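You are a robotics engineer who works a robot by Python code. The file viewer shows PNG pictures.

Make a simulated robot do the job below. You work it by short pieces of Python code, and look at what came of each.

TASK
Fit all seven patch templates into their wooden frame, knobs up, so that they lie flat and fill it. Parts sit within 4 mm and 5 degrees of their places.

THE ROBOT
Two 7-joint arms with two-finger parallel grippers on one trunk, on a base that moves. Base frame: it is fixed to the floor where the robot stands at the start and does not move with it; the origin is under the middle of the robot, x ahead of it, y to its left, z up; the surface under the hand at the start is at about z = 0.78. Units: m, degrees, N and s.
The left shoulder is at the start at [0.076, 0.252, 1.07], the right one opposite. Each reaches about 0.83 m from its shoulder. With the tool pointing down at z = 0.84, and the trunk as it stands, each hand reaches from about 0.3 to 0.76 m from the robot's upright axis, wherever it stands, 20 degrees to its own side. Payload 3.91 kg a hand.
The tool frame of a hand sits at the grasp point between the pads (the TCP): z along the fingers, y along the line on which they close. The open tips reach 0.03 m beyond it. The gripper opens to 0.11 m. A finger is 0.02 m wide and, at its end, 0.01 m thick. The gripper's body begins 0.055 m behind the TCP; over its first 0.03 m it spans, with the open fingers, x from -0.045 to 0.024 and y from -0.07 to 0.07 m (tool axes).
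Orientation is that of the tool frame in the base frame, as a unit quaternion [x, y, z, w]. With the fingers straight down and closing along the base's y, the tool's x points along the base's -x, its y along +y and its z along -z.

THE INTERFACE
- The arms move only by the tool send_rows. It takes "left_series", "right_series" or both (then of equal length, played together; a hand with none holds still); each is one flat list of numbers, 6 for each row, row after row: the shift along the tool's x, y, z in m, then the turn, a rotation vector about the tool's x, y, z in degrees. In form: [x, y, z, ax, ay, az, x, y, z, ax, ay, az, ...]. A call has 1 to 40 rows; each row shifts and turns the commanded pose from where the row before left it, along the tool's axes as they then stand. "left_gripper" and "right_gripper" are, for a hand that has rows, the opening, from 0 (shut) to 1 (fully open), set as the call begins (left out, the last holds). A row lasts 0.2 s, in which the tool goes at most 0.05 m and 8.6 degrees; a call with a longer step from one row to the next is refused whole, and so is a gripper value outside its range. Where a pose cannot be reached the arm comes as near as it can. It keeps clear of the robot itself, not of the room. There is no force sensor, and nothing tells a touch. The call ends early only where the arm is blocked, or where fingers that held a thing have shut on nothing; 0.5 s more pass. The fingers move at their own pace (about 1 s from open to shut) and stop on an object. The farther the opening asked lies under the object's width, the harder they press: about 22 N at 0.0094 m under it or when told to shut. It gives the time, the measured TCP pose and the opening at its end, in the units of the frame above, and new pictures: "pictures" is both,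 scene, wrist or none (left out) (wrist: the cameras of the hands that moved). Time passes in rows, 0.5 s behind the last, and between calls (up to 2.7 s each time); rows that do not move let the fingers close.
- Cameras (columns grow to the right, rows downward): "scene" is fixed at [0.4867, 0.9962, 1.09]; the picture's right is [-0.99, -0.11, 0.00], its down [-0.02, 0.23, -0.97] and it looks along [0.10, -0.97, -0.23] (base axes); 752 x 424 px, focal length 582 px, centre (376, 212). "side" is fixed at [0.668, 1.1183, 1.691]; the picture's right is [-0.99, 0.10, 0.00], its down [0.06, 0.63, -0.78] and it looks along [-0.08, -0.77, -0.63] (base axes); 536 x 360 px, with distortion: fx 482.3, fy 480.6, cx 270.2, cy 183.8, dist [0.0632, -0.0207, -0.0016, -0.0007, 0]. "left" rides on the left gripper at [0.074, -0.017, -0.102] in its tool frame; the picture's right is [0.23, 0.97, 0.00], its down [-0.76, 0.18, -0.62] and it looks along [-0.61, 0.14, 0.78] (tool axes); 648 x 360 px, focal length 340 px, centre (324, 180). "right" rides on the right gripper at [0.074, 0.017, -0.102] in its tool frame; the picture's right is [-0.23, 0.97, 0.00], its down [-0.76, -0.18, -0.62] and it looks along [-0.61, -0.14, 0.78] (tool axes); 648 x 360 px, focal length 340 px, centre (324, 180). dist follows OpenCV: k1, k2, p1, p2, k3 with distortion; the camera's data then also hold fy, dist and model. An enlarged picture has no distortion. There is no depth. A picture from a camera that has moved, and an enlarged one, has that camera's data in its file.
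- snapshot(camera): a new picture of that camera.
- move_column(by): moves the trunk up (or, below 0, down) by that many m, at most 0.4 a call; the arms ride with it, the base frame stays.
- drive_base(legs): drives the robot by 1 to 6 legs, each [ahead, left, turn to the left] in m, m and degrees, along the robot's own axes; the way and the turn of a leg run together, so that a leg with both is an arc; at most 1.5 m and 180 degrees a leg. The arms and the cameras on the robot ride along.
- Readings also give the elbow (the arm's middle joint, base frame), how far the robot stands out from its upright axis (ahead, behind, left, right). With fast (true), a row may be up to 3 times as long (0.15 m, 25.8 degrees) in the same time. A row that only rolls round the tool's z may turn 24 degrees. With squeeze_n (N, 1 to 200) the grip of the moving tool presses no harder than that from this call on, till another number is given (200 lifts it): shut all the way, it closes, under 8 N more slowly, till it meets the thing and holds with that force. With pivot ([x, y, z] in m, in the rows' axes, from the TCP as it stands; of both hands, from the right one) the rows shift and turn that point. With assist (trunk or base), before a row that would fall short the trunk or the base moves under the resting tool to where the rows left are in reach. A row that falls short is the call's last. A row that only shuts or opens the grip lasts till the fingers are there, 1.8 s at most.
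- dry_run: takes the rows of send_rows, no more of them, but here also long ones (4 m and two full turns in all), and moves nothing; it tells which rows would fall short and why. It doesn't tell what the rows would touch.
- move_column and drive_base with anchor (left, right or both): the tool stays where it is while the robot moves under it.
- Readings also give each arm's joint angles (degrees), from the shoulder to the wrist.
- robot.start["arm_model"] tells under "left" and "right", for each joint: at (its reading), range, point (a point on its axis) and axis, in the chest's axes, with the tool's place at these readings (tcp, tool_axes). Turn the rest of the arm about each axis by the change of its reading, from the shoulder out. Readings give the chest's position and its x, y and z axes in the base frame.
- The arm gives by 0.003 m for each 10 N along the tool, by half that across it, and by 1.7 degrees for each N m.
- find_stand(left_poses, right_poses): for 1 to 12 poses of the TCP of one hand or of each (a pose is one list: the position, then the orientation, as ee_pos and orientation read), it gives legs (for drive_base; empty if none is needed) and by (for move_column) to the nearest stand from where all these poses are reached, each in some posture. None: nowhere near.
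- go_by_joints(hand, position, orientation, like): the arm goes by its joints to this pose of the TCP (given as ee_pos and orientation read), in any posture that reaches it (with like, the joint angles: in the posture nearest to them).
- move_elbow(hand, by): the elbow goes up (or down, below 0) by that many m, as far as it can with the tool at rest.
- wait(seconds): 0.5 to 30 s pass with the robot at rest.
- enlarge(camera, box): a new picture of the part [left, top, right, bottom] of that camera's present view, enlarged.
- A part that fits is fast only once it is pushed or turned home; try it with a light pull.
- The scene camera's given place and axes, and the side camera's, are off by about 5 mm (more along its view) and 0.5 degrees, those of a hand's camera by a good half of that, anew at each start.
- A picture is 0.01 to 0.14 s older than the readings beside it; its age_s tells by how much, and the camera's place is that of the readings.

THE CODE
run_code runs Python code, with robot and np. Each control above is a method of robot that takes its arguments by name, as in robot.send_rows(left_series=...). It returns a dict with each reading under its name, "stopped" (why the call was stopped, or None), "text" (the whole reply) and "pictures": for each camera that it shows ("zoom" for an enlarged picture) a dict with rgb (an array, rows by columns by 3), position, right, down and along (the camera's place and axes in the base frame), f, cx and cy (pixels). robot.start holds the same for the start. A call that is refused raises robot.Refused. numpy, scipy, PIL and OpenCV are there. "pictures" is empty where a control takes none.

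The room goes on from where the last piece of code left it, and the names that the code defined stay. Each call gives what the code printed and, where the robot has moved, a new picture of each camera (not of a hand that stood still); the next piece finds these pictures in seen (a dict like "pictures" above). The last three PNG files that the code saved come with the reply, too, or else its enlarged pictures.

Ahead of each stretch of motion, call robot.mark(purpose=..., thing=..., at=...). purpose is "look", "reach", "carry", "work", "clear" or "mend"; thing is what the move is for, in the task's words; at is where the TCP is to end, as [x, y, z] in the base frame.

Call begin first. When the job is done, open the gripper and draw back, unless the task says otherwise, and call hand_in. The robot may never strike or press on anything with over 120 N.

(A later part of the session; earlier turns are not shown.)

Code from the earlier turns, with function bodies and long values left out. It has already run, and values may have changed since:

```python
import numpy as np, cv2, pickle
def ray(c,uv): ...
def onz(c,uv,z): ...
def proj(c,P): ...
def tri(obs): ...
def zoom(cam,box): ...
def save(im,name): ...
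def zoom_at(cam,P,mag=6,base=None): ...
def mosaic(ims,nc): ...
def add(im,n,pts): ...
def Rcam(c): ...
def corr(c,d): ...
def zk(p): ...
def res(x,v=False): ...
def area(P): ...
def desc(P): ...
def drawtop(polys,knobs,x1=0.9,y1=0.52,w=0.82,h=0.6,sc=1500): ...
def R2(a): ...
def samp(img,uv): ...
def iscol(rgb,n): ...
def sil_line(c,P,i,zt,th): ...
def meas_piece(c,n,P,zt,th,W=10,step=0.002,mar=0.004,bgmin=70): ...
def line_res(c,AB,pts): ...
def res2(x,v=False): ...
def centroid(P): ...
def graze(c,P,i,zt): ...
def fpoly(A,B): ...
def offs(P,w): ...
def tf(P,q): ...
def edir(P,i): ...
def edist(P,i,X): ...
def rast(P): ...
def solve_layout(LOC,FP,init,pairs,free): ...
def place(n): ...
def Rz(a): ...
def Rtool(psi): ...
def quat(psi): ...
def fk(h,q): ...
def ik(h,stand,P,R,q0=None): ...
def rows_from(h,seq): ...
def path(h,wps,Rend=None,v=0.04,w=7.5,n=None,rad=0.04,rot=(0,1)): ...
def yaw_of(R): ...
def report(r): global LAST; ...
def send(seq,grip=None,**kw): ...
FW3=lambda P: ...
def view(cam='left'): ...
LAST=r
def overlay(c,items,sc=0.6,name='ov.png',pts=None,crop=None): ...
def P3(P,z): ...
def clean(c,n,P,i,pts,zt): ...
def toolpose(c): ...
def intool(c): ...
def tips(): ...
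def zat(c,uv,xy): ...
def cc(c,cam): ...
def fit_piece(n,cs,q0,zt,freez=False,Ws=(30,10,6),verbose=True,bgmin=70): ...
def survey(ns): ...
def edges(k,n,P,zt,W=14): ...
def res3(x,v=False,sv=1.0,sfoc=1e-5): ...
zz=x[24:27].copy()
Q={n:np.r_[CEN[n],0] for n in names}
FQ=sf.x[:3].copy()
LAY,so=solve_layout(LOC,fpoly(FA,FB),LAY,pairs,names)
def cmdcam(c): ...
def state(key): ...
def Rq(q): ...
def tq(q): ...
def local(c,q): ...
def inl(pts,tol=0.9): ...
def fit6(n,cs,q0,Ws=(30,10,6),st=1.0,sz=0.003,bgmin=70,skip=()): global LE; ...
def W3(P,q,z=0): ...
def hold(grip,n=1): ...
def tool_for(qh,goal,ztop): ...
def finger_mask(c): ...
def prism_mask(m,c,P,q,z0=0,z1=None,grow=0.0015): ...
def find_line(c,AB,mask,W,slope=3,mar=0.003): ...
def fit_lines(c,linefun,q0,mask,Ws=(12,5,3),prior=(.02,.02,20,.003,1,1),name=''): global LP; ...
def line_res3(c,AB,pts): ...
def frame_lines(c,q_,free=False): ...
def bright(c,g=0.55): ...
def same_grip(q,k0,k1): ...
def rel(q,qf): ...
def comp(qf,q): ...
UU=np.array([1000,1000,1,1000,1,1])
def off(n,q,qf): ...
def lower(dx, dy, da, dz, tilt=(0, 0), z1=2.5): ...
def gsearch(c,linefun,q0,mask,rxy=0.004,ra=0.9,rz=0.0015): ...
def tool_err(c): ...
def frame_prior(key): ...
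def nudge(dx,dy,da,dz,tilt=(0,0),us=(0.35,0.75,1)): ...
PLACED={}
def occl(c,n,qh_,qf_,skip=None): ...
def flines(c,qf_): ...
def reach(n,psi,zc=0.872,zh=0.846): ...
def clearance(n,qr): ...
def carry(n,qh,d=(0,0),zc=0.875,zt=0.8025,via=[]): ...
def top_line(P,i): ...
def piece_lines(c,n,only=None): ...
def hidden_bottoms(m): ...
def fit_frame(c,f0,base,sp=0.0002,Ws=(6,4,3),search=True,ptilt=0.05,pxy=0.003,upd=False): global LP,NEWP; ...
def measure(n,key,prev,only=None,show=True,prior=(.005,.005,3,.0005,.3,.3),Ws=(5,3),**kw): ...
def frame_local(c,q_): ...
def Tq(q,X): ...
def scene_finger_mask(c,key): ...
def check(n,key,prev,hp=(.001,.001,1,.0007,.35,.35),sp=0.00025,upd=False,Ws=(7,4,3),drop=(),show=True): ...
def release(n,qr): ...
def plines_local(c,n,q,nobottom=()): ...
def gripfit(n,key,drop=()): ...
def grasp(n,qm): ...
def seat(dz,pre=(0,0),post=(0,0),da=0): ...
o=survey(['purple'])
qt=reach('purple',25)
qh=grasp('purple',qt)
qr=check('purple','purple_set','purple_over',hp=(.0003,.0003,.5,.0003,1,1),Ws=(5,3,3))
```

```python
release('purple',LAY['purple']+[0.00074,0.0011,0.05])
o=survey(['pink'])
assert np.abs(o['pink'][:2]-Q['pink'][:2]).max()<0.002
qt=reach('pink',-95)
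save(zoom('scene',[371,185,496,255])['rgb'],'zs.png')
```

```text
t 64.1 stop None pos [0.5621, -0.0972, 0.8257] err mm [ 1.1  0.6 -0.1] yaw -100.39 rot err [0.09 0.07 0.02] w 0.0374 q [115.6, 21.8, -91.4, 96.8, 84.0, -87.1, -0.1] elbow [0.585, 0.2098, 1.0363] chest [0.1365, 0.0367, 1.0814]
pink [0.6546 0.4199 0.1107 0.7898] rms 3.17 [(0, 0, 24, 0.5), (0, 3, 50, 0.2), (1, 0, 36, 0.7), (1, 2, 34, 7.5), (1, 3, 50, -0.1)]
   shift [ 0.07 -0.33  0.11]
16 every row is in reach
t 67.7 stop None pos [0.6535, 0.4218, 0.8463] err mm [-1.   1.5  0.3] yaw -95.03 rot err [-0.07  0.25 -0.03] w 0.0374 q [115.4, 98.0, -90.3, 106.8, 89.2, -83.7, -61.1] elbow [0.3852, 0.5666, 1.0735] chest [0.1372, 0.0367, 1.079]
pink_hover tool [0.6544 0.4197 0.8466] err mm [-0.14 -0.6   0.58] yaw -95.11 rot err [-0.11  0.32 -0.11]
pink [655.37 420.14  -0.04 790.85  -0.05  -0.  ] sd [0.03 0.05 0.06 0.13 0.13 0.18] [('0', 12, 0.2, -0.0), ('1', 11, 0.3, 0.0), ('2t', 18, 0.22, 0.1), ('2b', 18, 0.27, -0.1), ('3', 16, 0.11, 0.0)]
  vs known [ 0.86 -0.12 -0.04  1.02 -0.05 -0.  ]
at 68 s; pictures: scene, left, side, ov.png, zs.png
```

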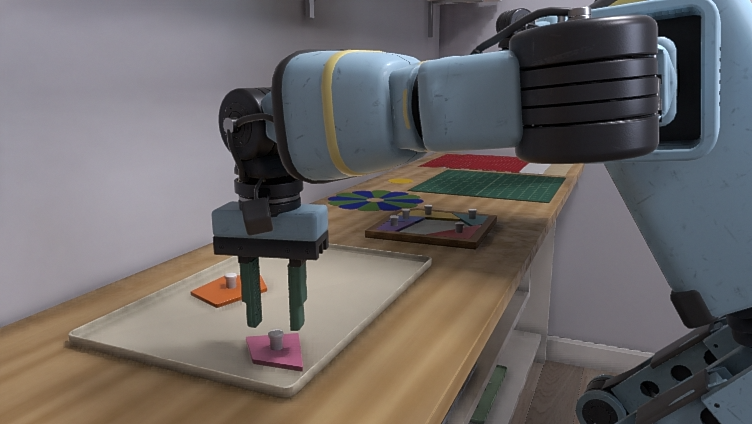

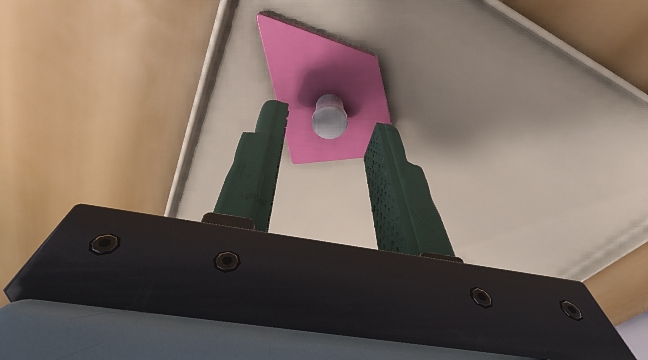

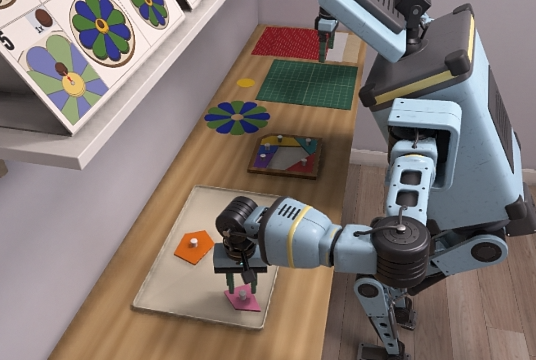

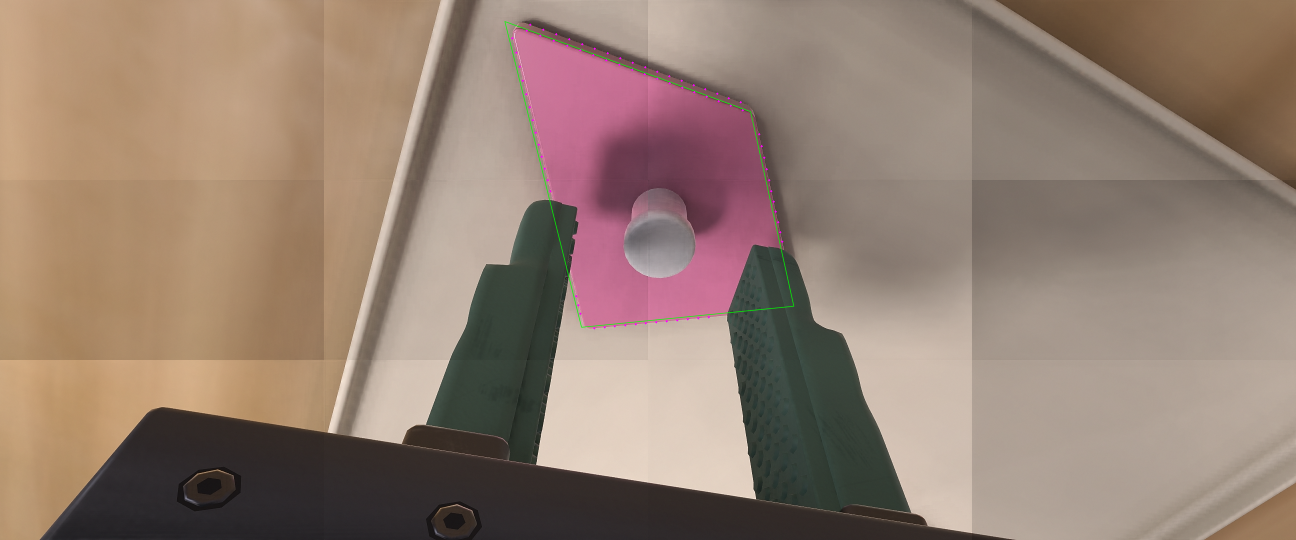

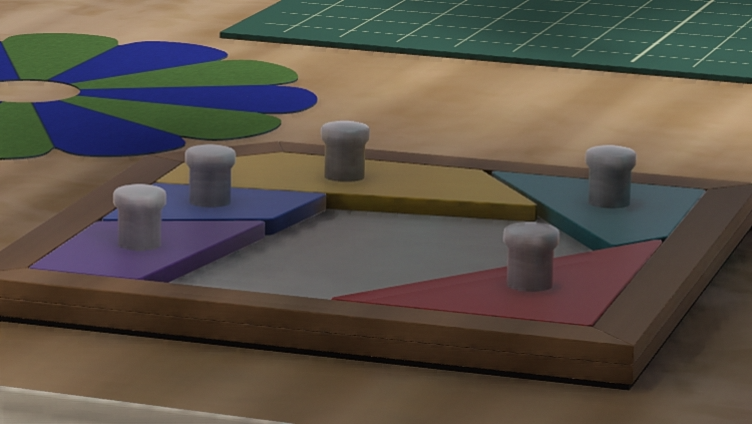

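```python
qh=grasp('pink',qt)
assert 0.013<LAST['left_width']<0.018 and np.abs(qh[:2]-Q['pink'][:2]).max()<0.004
carry('pink',qh,d=(-1.6,-2.6))
qr=check('pink','pink_over','pink_grip',hp=(.0005,.0005,.5,.0005,.3,.3),Ws=(4,3,3))
```

```text
t 69.0 stop None pos [0.6538, 0.4215, 0.8225] err mm [-1.1  1.3 -0.5] yaw -95.03 rot err [ 0.01  0.32 -0.03] w 0.0374 q [113.0, 97.4, -92.2, 106.2, 88.2, -79.5, -61.0] elbow [0.3867, 0.5674, 1.0721] chest [0.1371, 0.0368, 1.079]
t 69.9 stop None pos [0.6549, 0.4225, 0.8227] err mm [-0.   2.3 -0.3] yaw -95.03 rot err [ 0.01  0.32 -0.03] w 0.0154 q [113.0, 97.4, -92.1, 106.3, 88.2, -79.6, -61.0] elbow [0.3867, 0.5674, 1.0721] chest [0.1371, 0.0367, 1.0791]
pink_grip tool [0.6542 0.4196 0.823 ] err mm [-0.69 -0.56  0.04] yaw -94.95 rot err [0.09 0.22 0.05]
grip [-0.01  0.38  0.02  0.5  -0.01 -0.  ] [('0', 4, 0.9), ('1', 14, -0.1), ('2t', 18, 0.2), ('2b', 18, -0.0), ('3', 15, -0.1)]
20 every row is in reach
t 74.5 stop None pos [0.5074, -0.0759, 0.8342] err mm [-1.   0.6 -0.9] yaw -46.16 rot err [0.18 0.42 0.11] w 0.0154 q [115.6, 23.9, -91.1, 109.5, 83.8, -88.4, 64.6] elbow [0.5893, 0.2239, 1.0352] chest [0.1369, 0.0376, 1.0812]
pink_over tool [ 0.5077 -0.0772  0.8353] err mm [-0.66 -0.73  0.2 ] yaw -46.16 rot err [0.09 0.31 0.11]
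[('o0', 8, 0.0), ('o2', 4, -0.3), ('o3', 44, -0.2), ('YEL0', 16, 0.0), ('YEL1', 5, 2.3), ('YEL4t', 28, 1.0), ('TEA0', 7, -0.4), ('RED0', 8, 0.3), ('RED2', 25, 0.2), ('BLU2t', 12, 0.5), ('BLU2b', 12, -0.8), ('BLU3', 4, 0.4), ('PUR3', 9, 0.1), ('h0', 4, 0.2), ('h1', 14, 0.3), ('h2t', 18, 0.3), ('h2b', 18, -0.2), ('h3', 15, 0.4), ('s0', 11, 0.2), ('s1t', 18, -0.0), ('s1b', 18, 0.2), ('s2t', 18, -0.0), ('s2b', 18, -0.1), ('s3', 11, -0.2)]
frame [ 483.86 -129.65  -15.71  794.83   -0.13   -0.37] slip [-0.01 -0.06 -0.05  0.03 -0.42 -0.07]
    yellow change [-0.1   0.22 -0.03] off [ 0.8  -0.13 -0.11]
    teal change [-0.    0.18  0.11] off [-1.1  -0.92  0.06]
    red change [0.19 0.1  0.1 ] off [-0.45  0.45  0.08]
    blue change [ 0.14 -0.13  0.03] off [ 0.48 -0.82  0.19]
    purple change [-0.    0.05  0.02] off [0.74 1.15 0.07]
OFF [-2.75 -3.03  0.07  7.66 -0.14  0.03] sd [0.18 0.11 0.11 0.09 0.18 0.12]
clear {'w3': 4.13, 'red': 1.14, 'purple': 3.47} bottom over rim [1.7 1.6 1.6 1.7]
at 75 s; pictures: scene, left, side, grip.png, ov.png, zs.png
```

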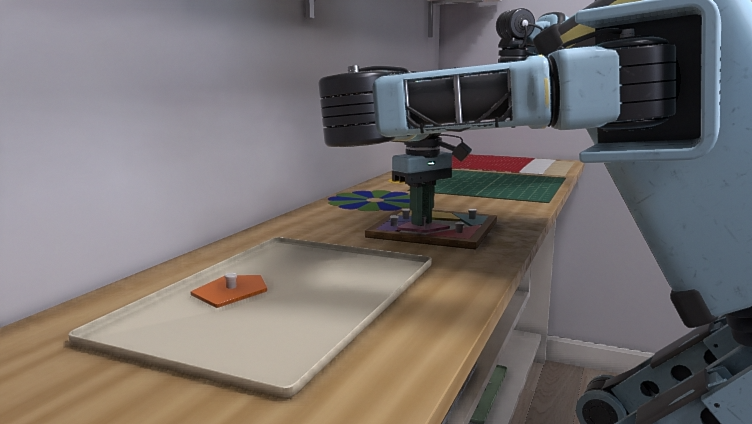

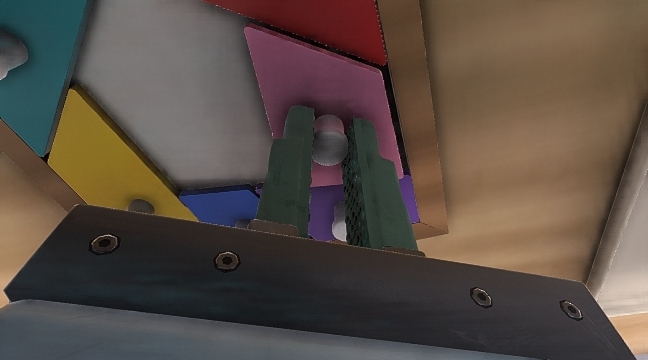

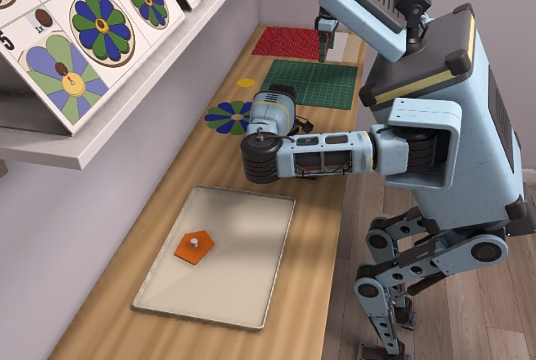

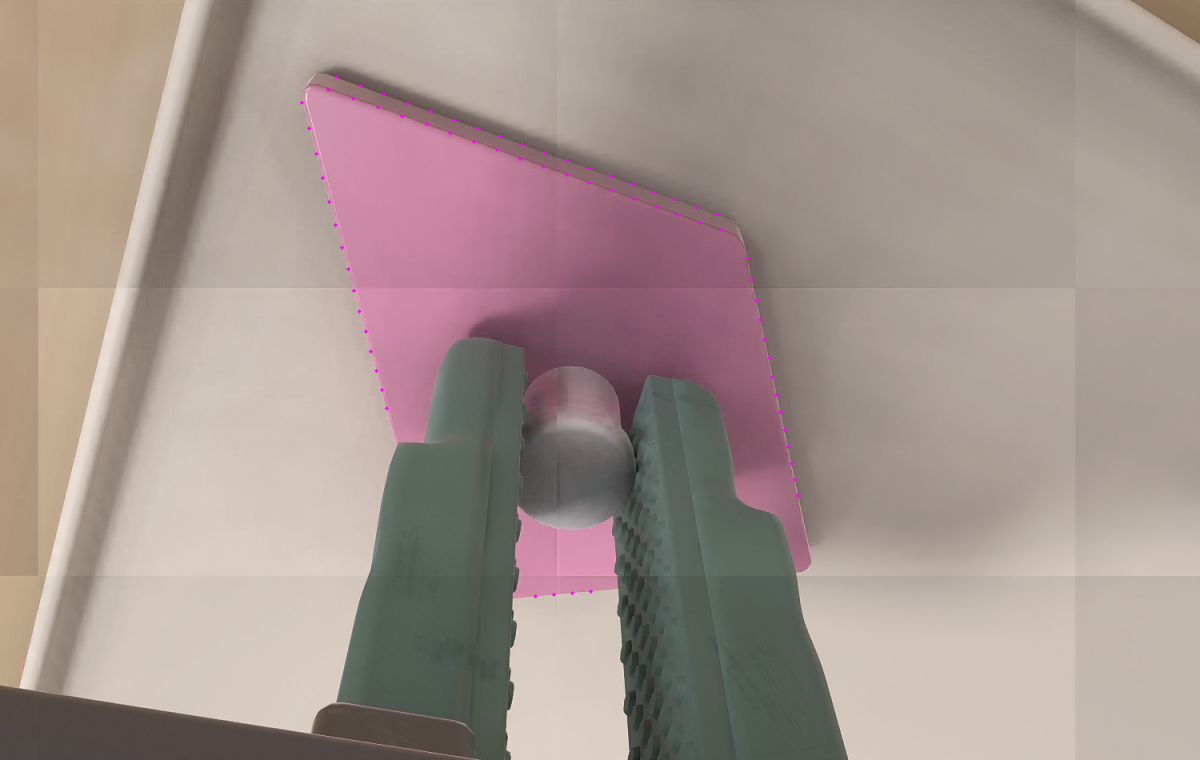

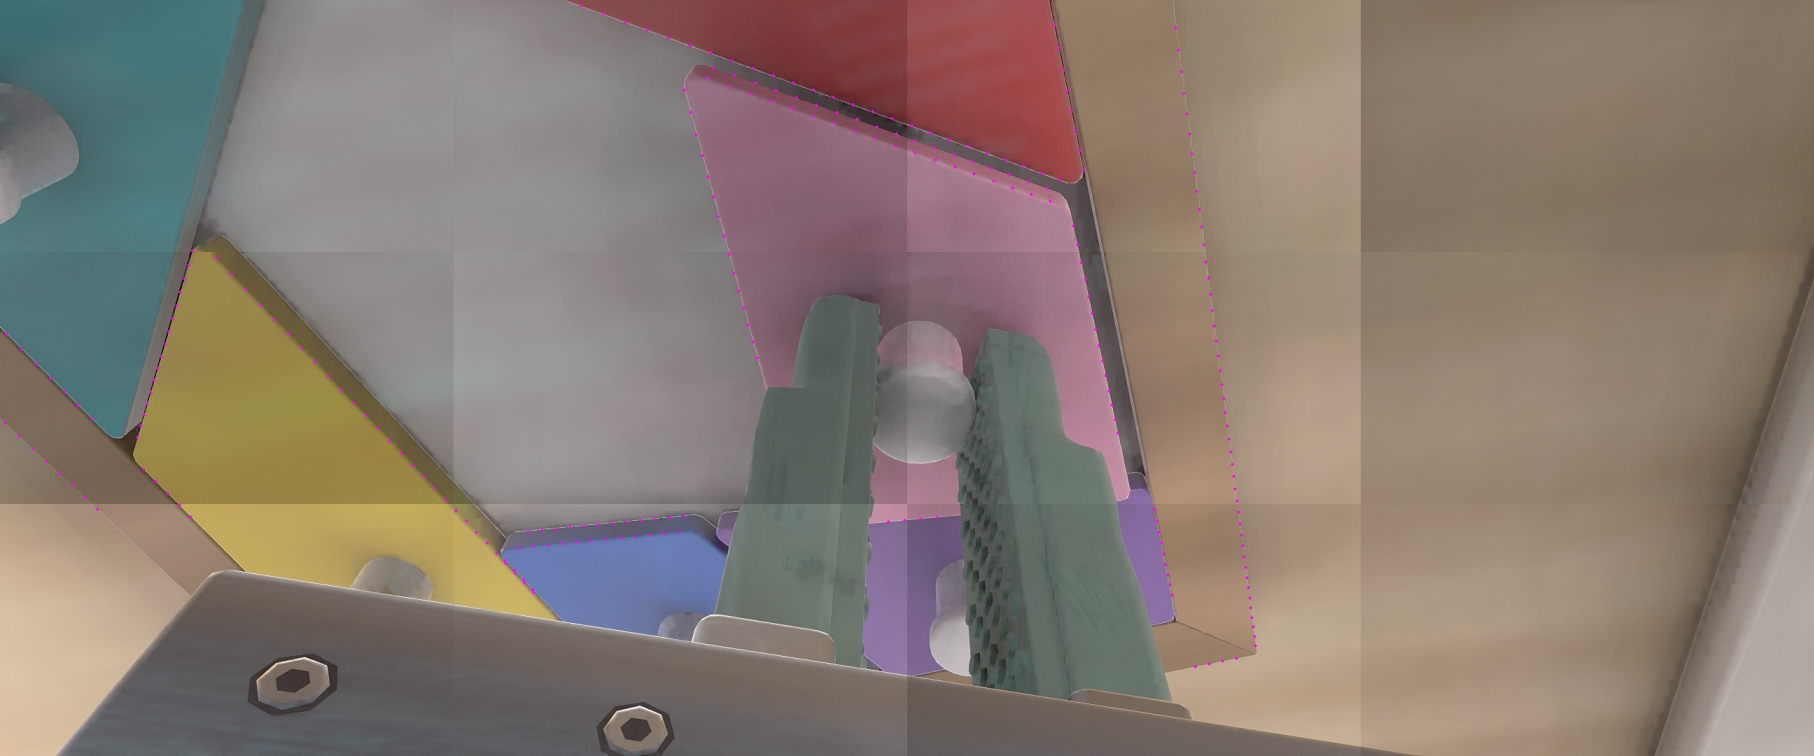

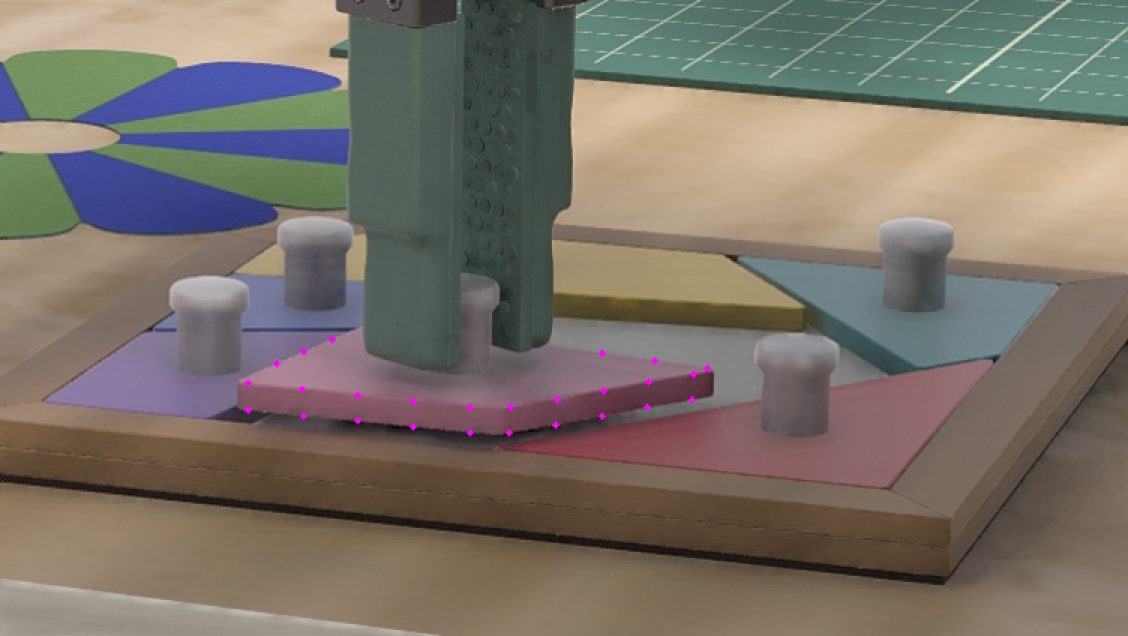

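```python
seat(7.5,pre=(1.0,0),post=(2.2,4.0))
qr=check('pink','pink_set','pink_over',hp=(.0003,.0003,.5,.0003,1,1),Ws=(5,3,3))
```

```text
t 75.9 stop None pos [0.5124, -0.0741, 0.8286] err mm [-0.1 -0.6  1. ] yaw -46.16 rot err [0.18 0.42 0.11] w 0.0154 q [114.9, 24.4, -91.4, 108.8, 83.1, -87.9, 63.5] elbow [0.5911, 0.2241, 1.0316] chest [0.1367, 0.0377, 1.0812]
pink_set tool [ 0.5121 -0.0744  0.8287] err mm [-0.39 -0.85  1.06] yaw -46.21 rot err [0.11 0.33 0.06]
[('o0', 6, 0.1), ('o3', 44, -0.2), ('YEL0', 16, 0.1), ('YEL1', 4, 2.3), ('YEL4t', 26, 1.0), ('TEA0', 4, 0.1), ('TEA1t', 29, 0.3), ('RED0', 8, 0.2), ('RED2', 23, 0.0), ('BLU2t', 12, 0.6), ('BLU2b', 12, -0.7), ('h0', 4, 0.1), ('h1', 14, 0.3), ('h2t', 18, 0.0), ('h3', 15, 0.3), ('s0', 13, 0.2), ('s1t', 18, 0.1), ('s2t', 18, -0.0), ('s3', 11, -0.3)]
frame [ 483.39 -128.29  -15.68  793.58   -0.17   -0.37] slip [ 0.06 -0.01  0.01 -0.02 -0.11  0.01]
    yellow change [-0.32  0.15 -0.03] off [ 0.58 -0.2  -0.11]
    teal change [0.75 0.17 0.24] off [-0.35 -0.93  0.19]
    red change [0.04 0.12 0.09] off [-0.6   0.47  0.06]
    blue change [ 0.03 -0.01 -0.04] off [ 0.37 -0.7   0.12]
    purple change [0. 0. 0.] off [0.74 1.1  0.05]
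OFF [ 1.31 -0.21  0.05  1.4  -0.2   0.03] sd [0.19 0.1  0.13 0.1  0.21 0.15]
clear {'w3': 1.32, 'red': 2.7, 'purple': -0.01} bottom over rim [-4.5 -4.7 -4.7 -4.5]
at 76 s; pictures: scene, left, side, ov.png, zs.png
```

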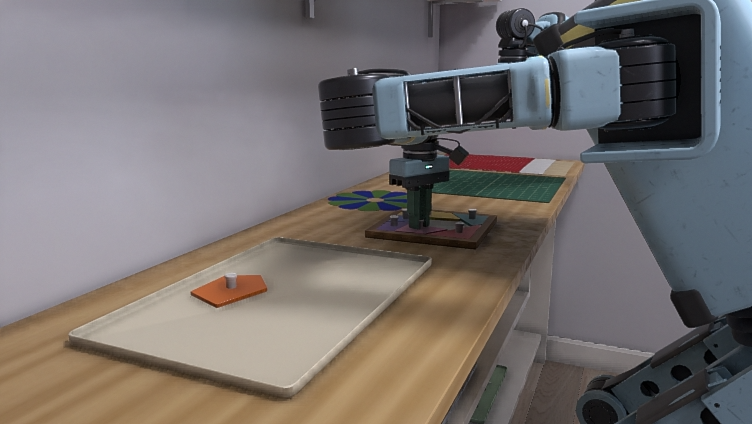

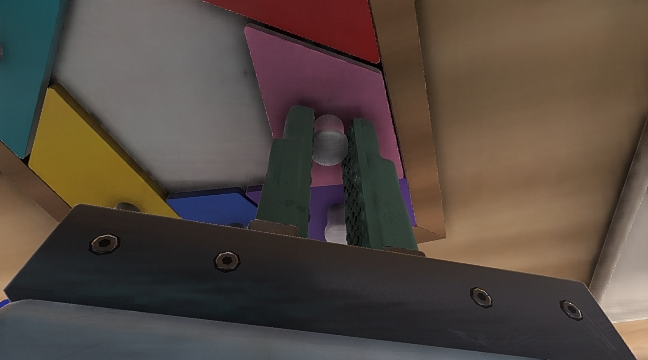

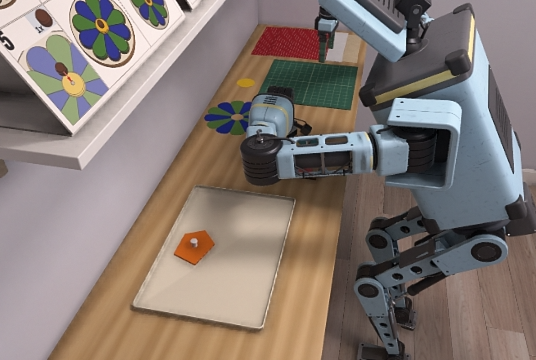

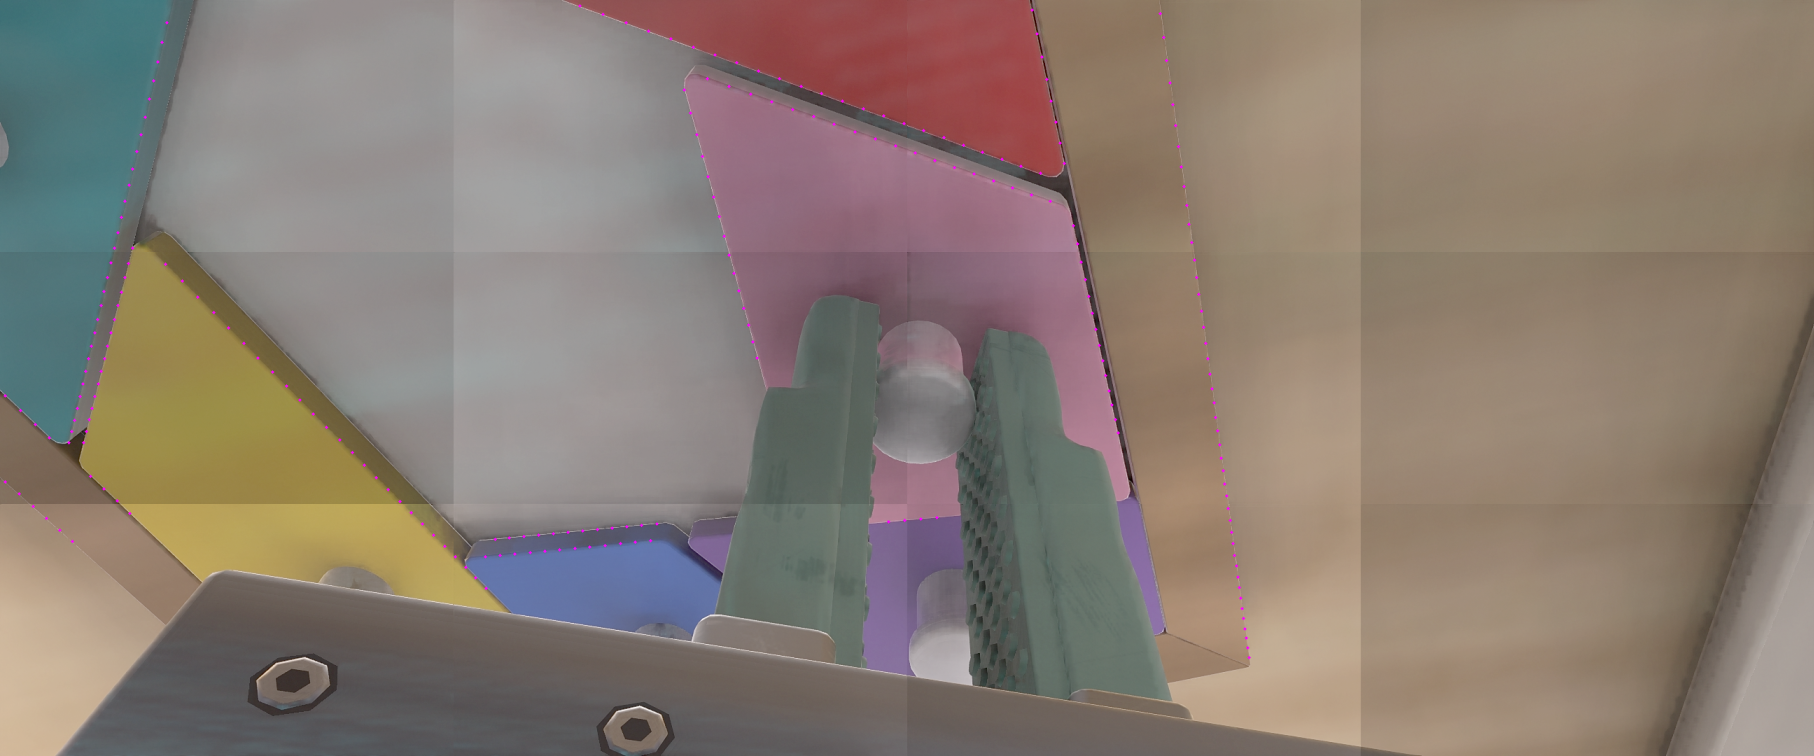

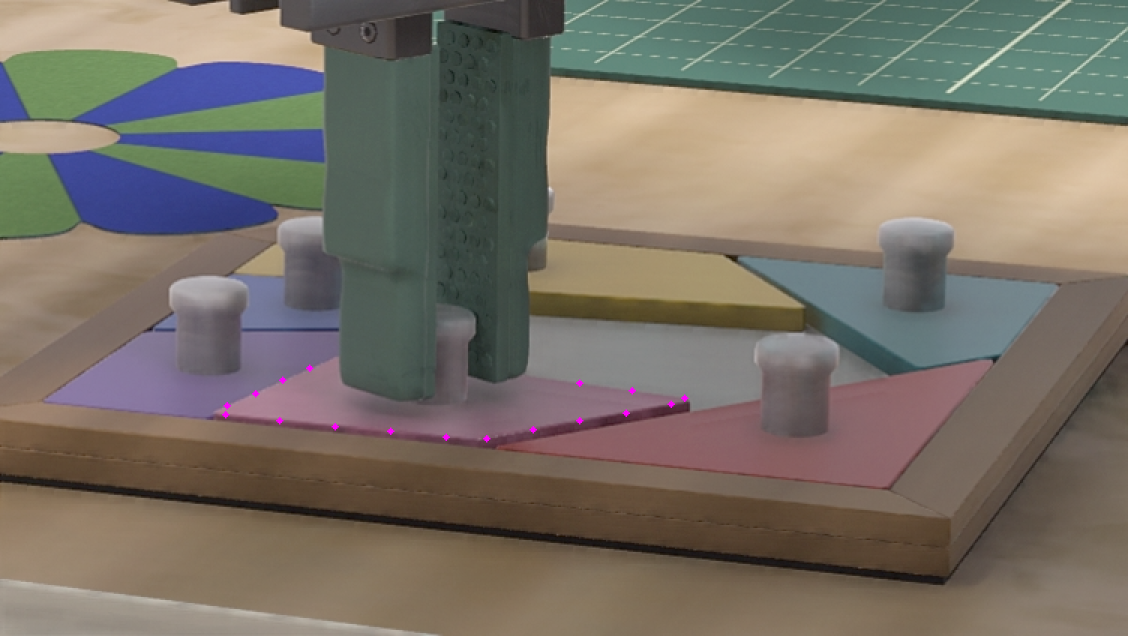

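```python
nudge(-0.2,1.2,0,1.1)
qr=check('pink','pink_home','pink_set',hp=(.0003,.0003,.5,.0003,.5,.5),Ws=(5,3,3),drop=('TEA1t',))
```

```text
t 76.7 stop None pos [0.5125, -0.0728, 0.8278] err mm [-0.1 -0.5  1.3] yaw -46.31 rot err [-0.23  0.35 -0.04] w 0.0154 q [114.8, 24.8, -91.5, 109.2, 82.9, -87.7, 63.5] elbow [0.5908, 0.2254, 1.0306] chest [0.1367, 0.0374, 1.0812]
pink_home tool [ 0.5109 -0.0729  0.827 ] err mm [-1.79 -0.62  0.49] yaw -46.14 rot err [-0.02  0.39  0.12]
[('o0', 5, 0.4), ('o3', 44, -0.1), ('YEL0', 16, 0.1), ('YEL1', 3, 2.4), ('YEL4t', 26, 0.9), ('TEA0', 3, -0.6), ('RED0', 8, 0.2), ('RED2', 5, 0.1), ('BLU2t', 12, 0.6), ('BLU2b', 12, -0.7), ('h0', 4, 0.7), ('h1', 14, 0.0), ('h2t', 18, 0.1), ('h3', 15, 0.1), ('s0', 13, -0.2), ('s1t', 18, -0.3), ('s2t', 18, 0.0), ('s3', 11, -0.2)]
frame [ 483.18 -128.29  -15.72  793.33    0.03   -0.37] slip [-0.07 -0.02  0.02  0.03  0.38 -0.1 ]
    yellow change [-0.25  0.17 -0.  ] off [ 0.65 -0.18 -0.08]
    teal change [0.   0.11 0.08] off [-1.1  -0.99  0.03]
    red change [0.03 0.11 0.13] off [-0.62  0.46  0.1 ]
    blue change [ 0.04 -0.01 -0.02] off [ 0.38 -0.7   0.15]
    purple change [0. 0. 0.] off [0.74 1.1  0.05]
OFF [ 1.2   1.02  0.11  0.38 -0.01 -0.02] sd [0.2  0.11 0.13 0.09 0.22 0.14]
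clear {'w3': 0.05, 'red': 1.87, 'purple': 0.32} bottom over rim [-5.6 -5.6 -5.6 -5.6]
at 77 s; pictures: scene, side, ov.png, zs.png
```

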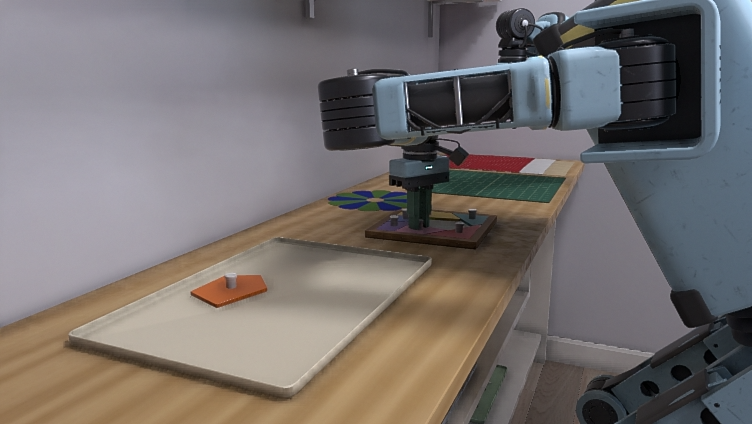

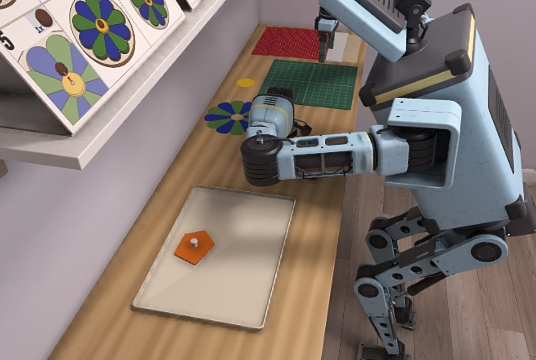

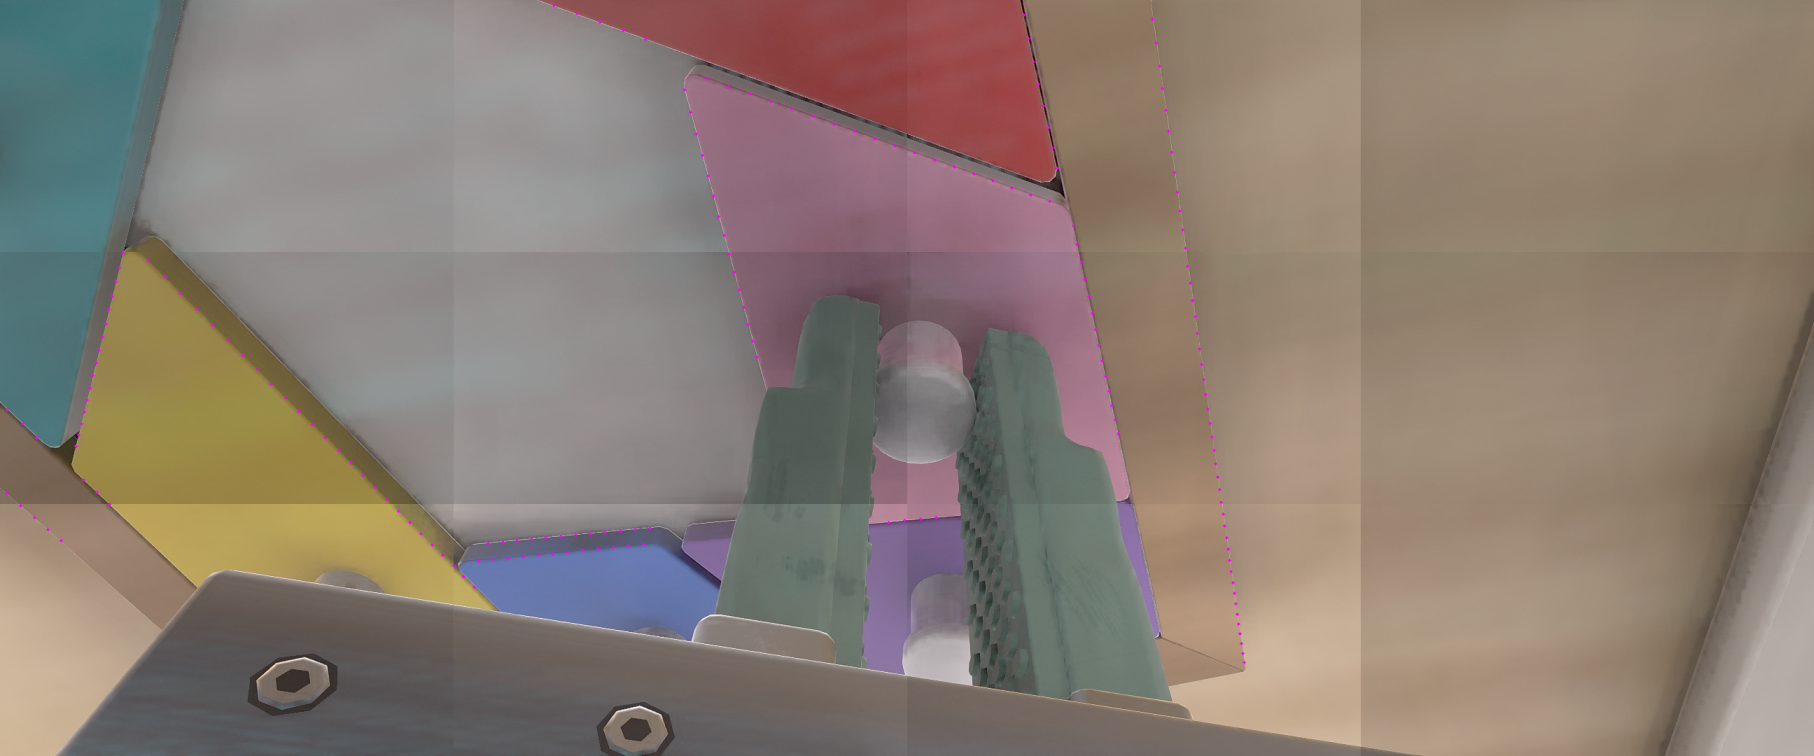

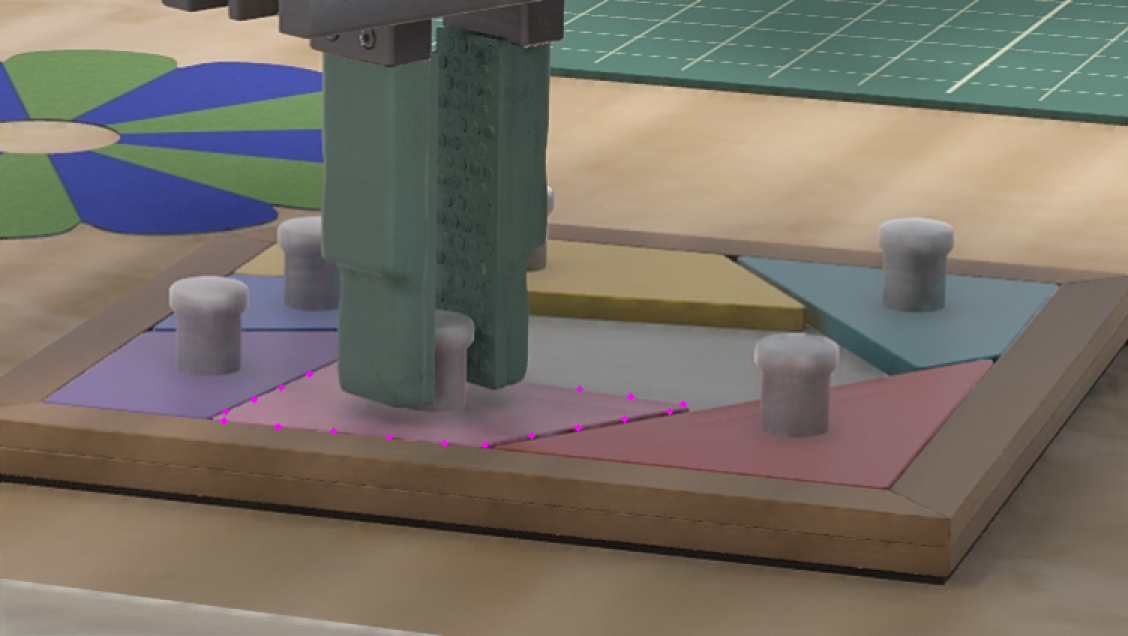

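```python
release('pink',qr)
PLACED['yellow'][:3]=LAY['yellow']+[0.0008,-0.00025,-0.07]; PLACED['teal'][:3]=LAY['teal']+[-0.0011,-0.00095,-0.02]; PLACED['red'][:3]=LAY['red']+[-0.00058,0.0004,0.03]
from scipy.optimize import minimize
def best_off(n):
    so=minimize(lambda d:-min(clearance(n,LAY[n]+d/UU[:3]).values()),[0,0,0],method='Nelder-Mead',options=dict(initial_simplex=[[0,0,0],[-.6,0,0],[0,.6,0],[0,0,.4]])); print('best',so.x.round(2),clearance(n,LAY[n]+so.x/UU[:3])); return so.x
bo=best_off('orange')
o=survey(['orange'])
assert np.abs(o['orange'][:2]-Q['orange'][:2]).max()<0.002
qt=reach('orange',-5)
save(zoom('scene',[371,185,496,255])['rgb'],'zs.png'); save(zoom_at('side',[*FQ[:2],zz[2]])['rgb'],'zside.png')
```

```text
t 77.2 stop None pos [0.5133, -0.0717, 0.8276] err mm [0.7 0.6 1.1] yaw -46.31 rot err [-0.23  0.35 -0.04] w 0.0375 q [114.7, 25.0, -91.4, 109.4, 82.9, -87.7, 63.5] elbow [0.5901, 0.2287, 1.0275] chest [0.1369, 0.0377, 1.0812]
best [-0.06  0.21 -0.03] {'yellow': 1.24, 'teal': 2.29, 'red': 1.24, 'blue': 1.25, 'purple': 1.4, 'pink': 1.68}
orange [ 0.7672  0.245  -0.0108  0.7898] rms 0.12 [(0, 0, 18, 0.1), (0, 1, 43, 0.2), (0, 2, 31, -0.1), (0, 3, 50, 0.1), (0, 4, 29, 0.0), (1, 0, 31, -0.0), (1, 1, 43, 0.0), (1, 2, 40, 0.0), (1, 3, 50, 0.0), (1, 4, 32, -0.0)]
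   shift [ 0.    0.01 -0.01]
13 every row is in reach
t 80.2 stop None pos [0.7642, 0.2455, 0.8465] err mm [-3.   0.5  0.5] yaw -4.93 rot err [0.   0.   0.07] w 0.0375 q [114.7, 64.9, -86.3, 86.7, 87.3, -87.1, 41.9] elbow [0.5309, 0.4498, 1.0555] chest [0.1368, 0.0376, 1.0817]
orange_hover tool [0.7634 0.2432 0.8465] err mm [-3.77 -1.76  0.47] yaw -4.91 rot err [-0.04  0.09  0.09]
orange [769.63 245.26  -0.21 790.76   0.02  -0.13] sd [0.03 0.02 0.05 0.09 0.09 0.11] [('0', 13, 0.41, -0.1), ('1', 14, 0.23, 0.1), ('2', 9, 0.43, -0.1), ('3t', 26, 0.44, -0.0), ('4t', 17, 0.35, 0.0)]
  vs known [ 2.42  0.27 -0.21  0.92  0.02 -0.13]
at 80 s; pictures: scene, left, side, ov.png, zs.png, zside.png
```

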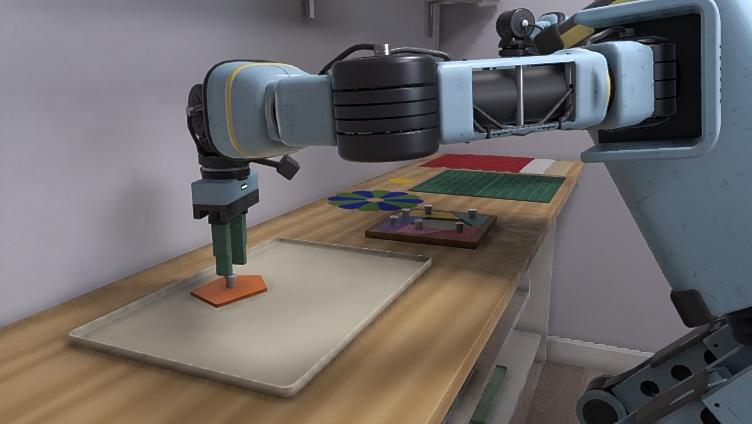

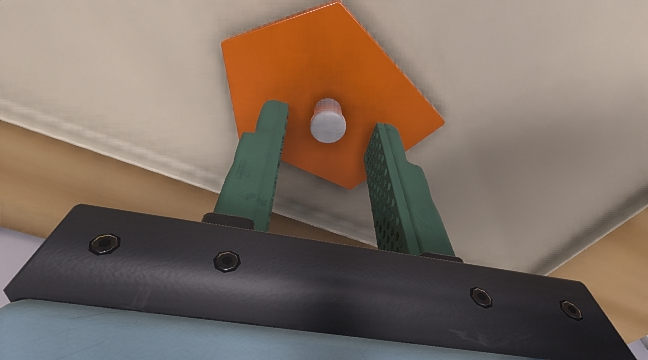

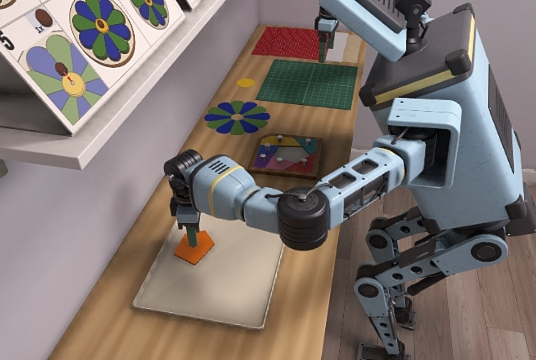

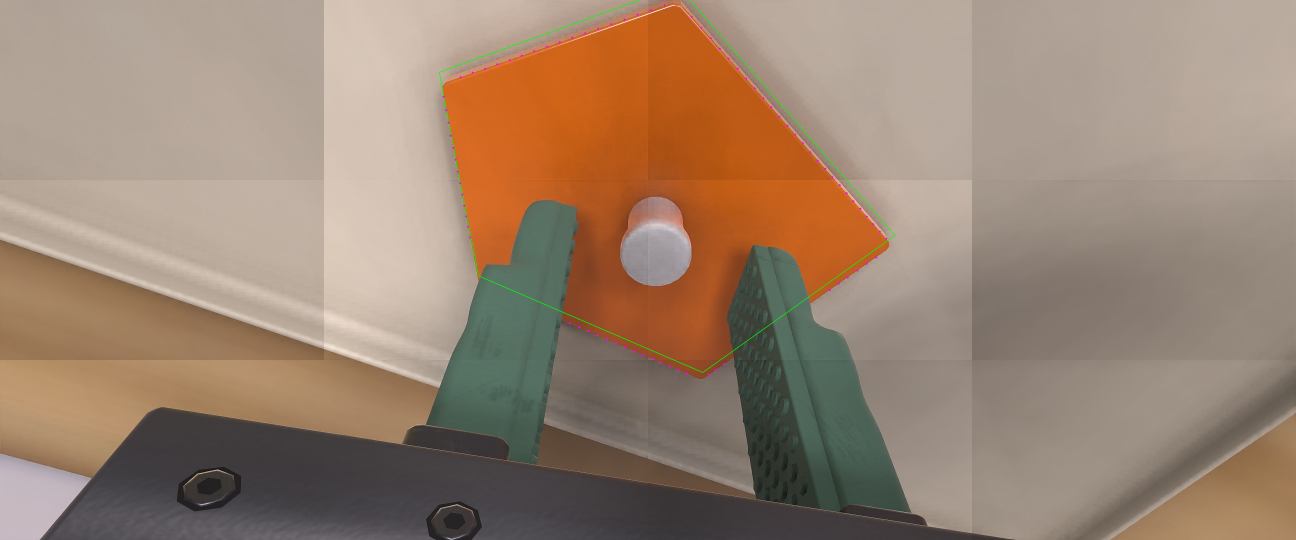

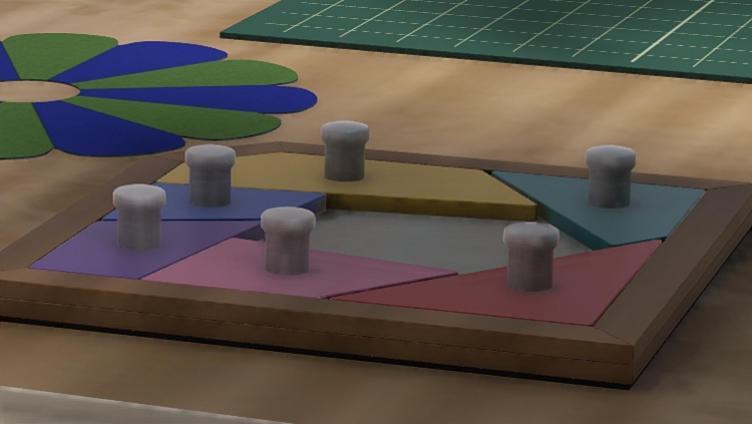

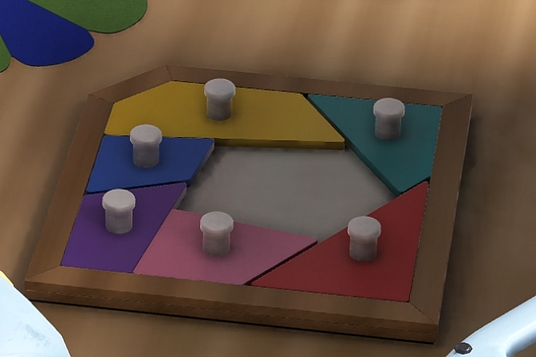

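```python
qh=grasp('orange',qt)
assert 0.013<LAST['left_width']<0.018 and np.abs(qh[:2]-Q['orange'][:2]).max()<0.004
carry('orange',qh,d=(-0.06,0.7),zc=0.88)
qr=check('orange','orange_over','orange_grip',hp=(.0005,.0005,.5,.0005,.3,.3),Ws=(4,3,3))
```

```text
t 81.3 stop None pos [0.7682, 0.2467, 0.8221] err mm [-0.2  1.6 -0.9] yaw -4.93 rot err [ 0.11 -0.    0.07] w 0.0375 q [112.2, 64.2, -86.7, 85.1, 86.3, -84.4, 41.1] elbow [0.5338, 0.4469, 1.0428] chest [0.1368, 0.0377, 1.0817]
t 82.1 stop None pos [0.7683, 0.2466, 0.8222] err mm [-0.1  1.5 -0.8] yaw -4.93 rot err [0.   0.   0.07] w 0.0158 q [112.1, 64.3, -86.7, 85.1, 86.3, -84.3, 41.1] elbow [0.5338, 0.4469, 1.0428] chest [0.1368, 0.0377, 1.0817]
orange_grip tool [0.7671 0.2448 0.8229] err mm [-1.29 -0.33 -0.08] yaw -4.88 rot err [-0.02 -0.02  0.12]
grip [-0.85 -0.08 -0.06  1.04  0.   -0.02] [('0', 16, -0.1), ('1', 9, 0.4), ('2', 10, 0.1), ('3t', 26, -0.0), ('4t', 17, 0.2)]
19 every row is in reach
t 86.3 stop None pos [0.4681, -0.1275, 0.8343] err mm [ 0.1  0.1 -0.1] yaw -83.03 rot err [0.3  0.34 0.17] w 0.0158 q [116.2, 13.1, -91.9, 104.0, 84.3, -88.4, 32.9] elbow [0.5775, 0.1605, 1.037] chest [0.1369, 0.0376, 1.0809]
orange_over tool [ 0.4676 -0.1306  0.8356] err mm [-0.44 -2.97  1.24] yaw -83.15 rot err [0.3  0.19 0.05]
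[('o0', 15, 0.0), ('o2', 37, -1.2), ('o3', 4, -0.3), ('o4', 33, -0.3), ('YEL0', 10, 0.1), ('TEA0', 21, 0.3), ('TEA2t', 6, 0.6), ('TEA3', 21, -0.2), ('RED1', 8, -0.1), ('RED2', 23, -0.0), ('BLU0', 11, 0.2), ('BLU1t', 16, 0.1), ('PUR0t', 20, 1.3), ('PUR1', 16, 1.2), ('PUR2', 12, 0.7), ('PUR3', 11, 0.4), ('PIN0', 19, 0.2), ('PIN1', 8, -0.0), ('PIN3', 26, -0.0), ('h0', 16, 0.3), ('h1', 9, -0.2), ('h2', 10, 0.5), ('h3t', 26, 0.0), ('h4t', 17, 0.0), ('s0', 13, 0.1), ('s1', 4, 0.0), ('s2', 17, -0.0), ('s3t', 17, -0.3), ('s3b', 18, 1.0), ('s4t', 8, 0.4), ('s4b', 7, -0.6)]
frame [ 482.98 -128.64  -15.66  793.7    -0.34   -0.25] slip [-0.04  0.01  0.02  0.08  0.03 -0.04]
    yellow change [-0.03 -0.02  0.  ] off [ 0.77 -0.27 -0.07]
    teal change [-0.09  0.12 -0.06] off [-1.19 -0.83 -0.08]
    red change [ 0.05  0.01 -0.03] off [-0.53  0.41  0.  ]
    blue change [ 0.05  0.12 -0.02] off [ 0.39 -0.57  0.14]
    purple change [-0.04  0.02  0.07] off [0.7  1.12 0.12]
    pink change [ 0.3  -0.01 -0.09] off [1.5  1.01 0.01]
OFF [-0.01 -0.48  0.08  8.95  0.3   0.29] sd [0.1  0.12 0.09 0.08 0.12 0.1 ]
clear {'yellow': 0.48, 'teal': 1.87, 'red': 1.66, 'blue': 1.1, 'purple': 1.28, 'pink': 2.41} bottom over rim [3.3 2.9 2.6 2.8 3.3]
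at 86 s; pictures: scene, left, side, grip.png, ov.png, zs.png
```

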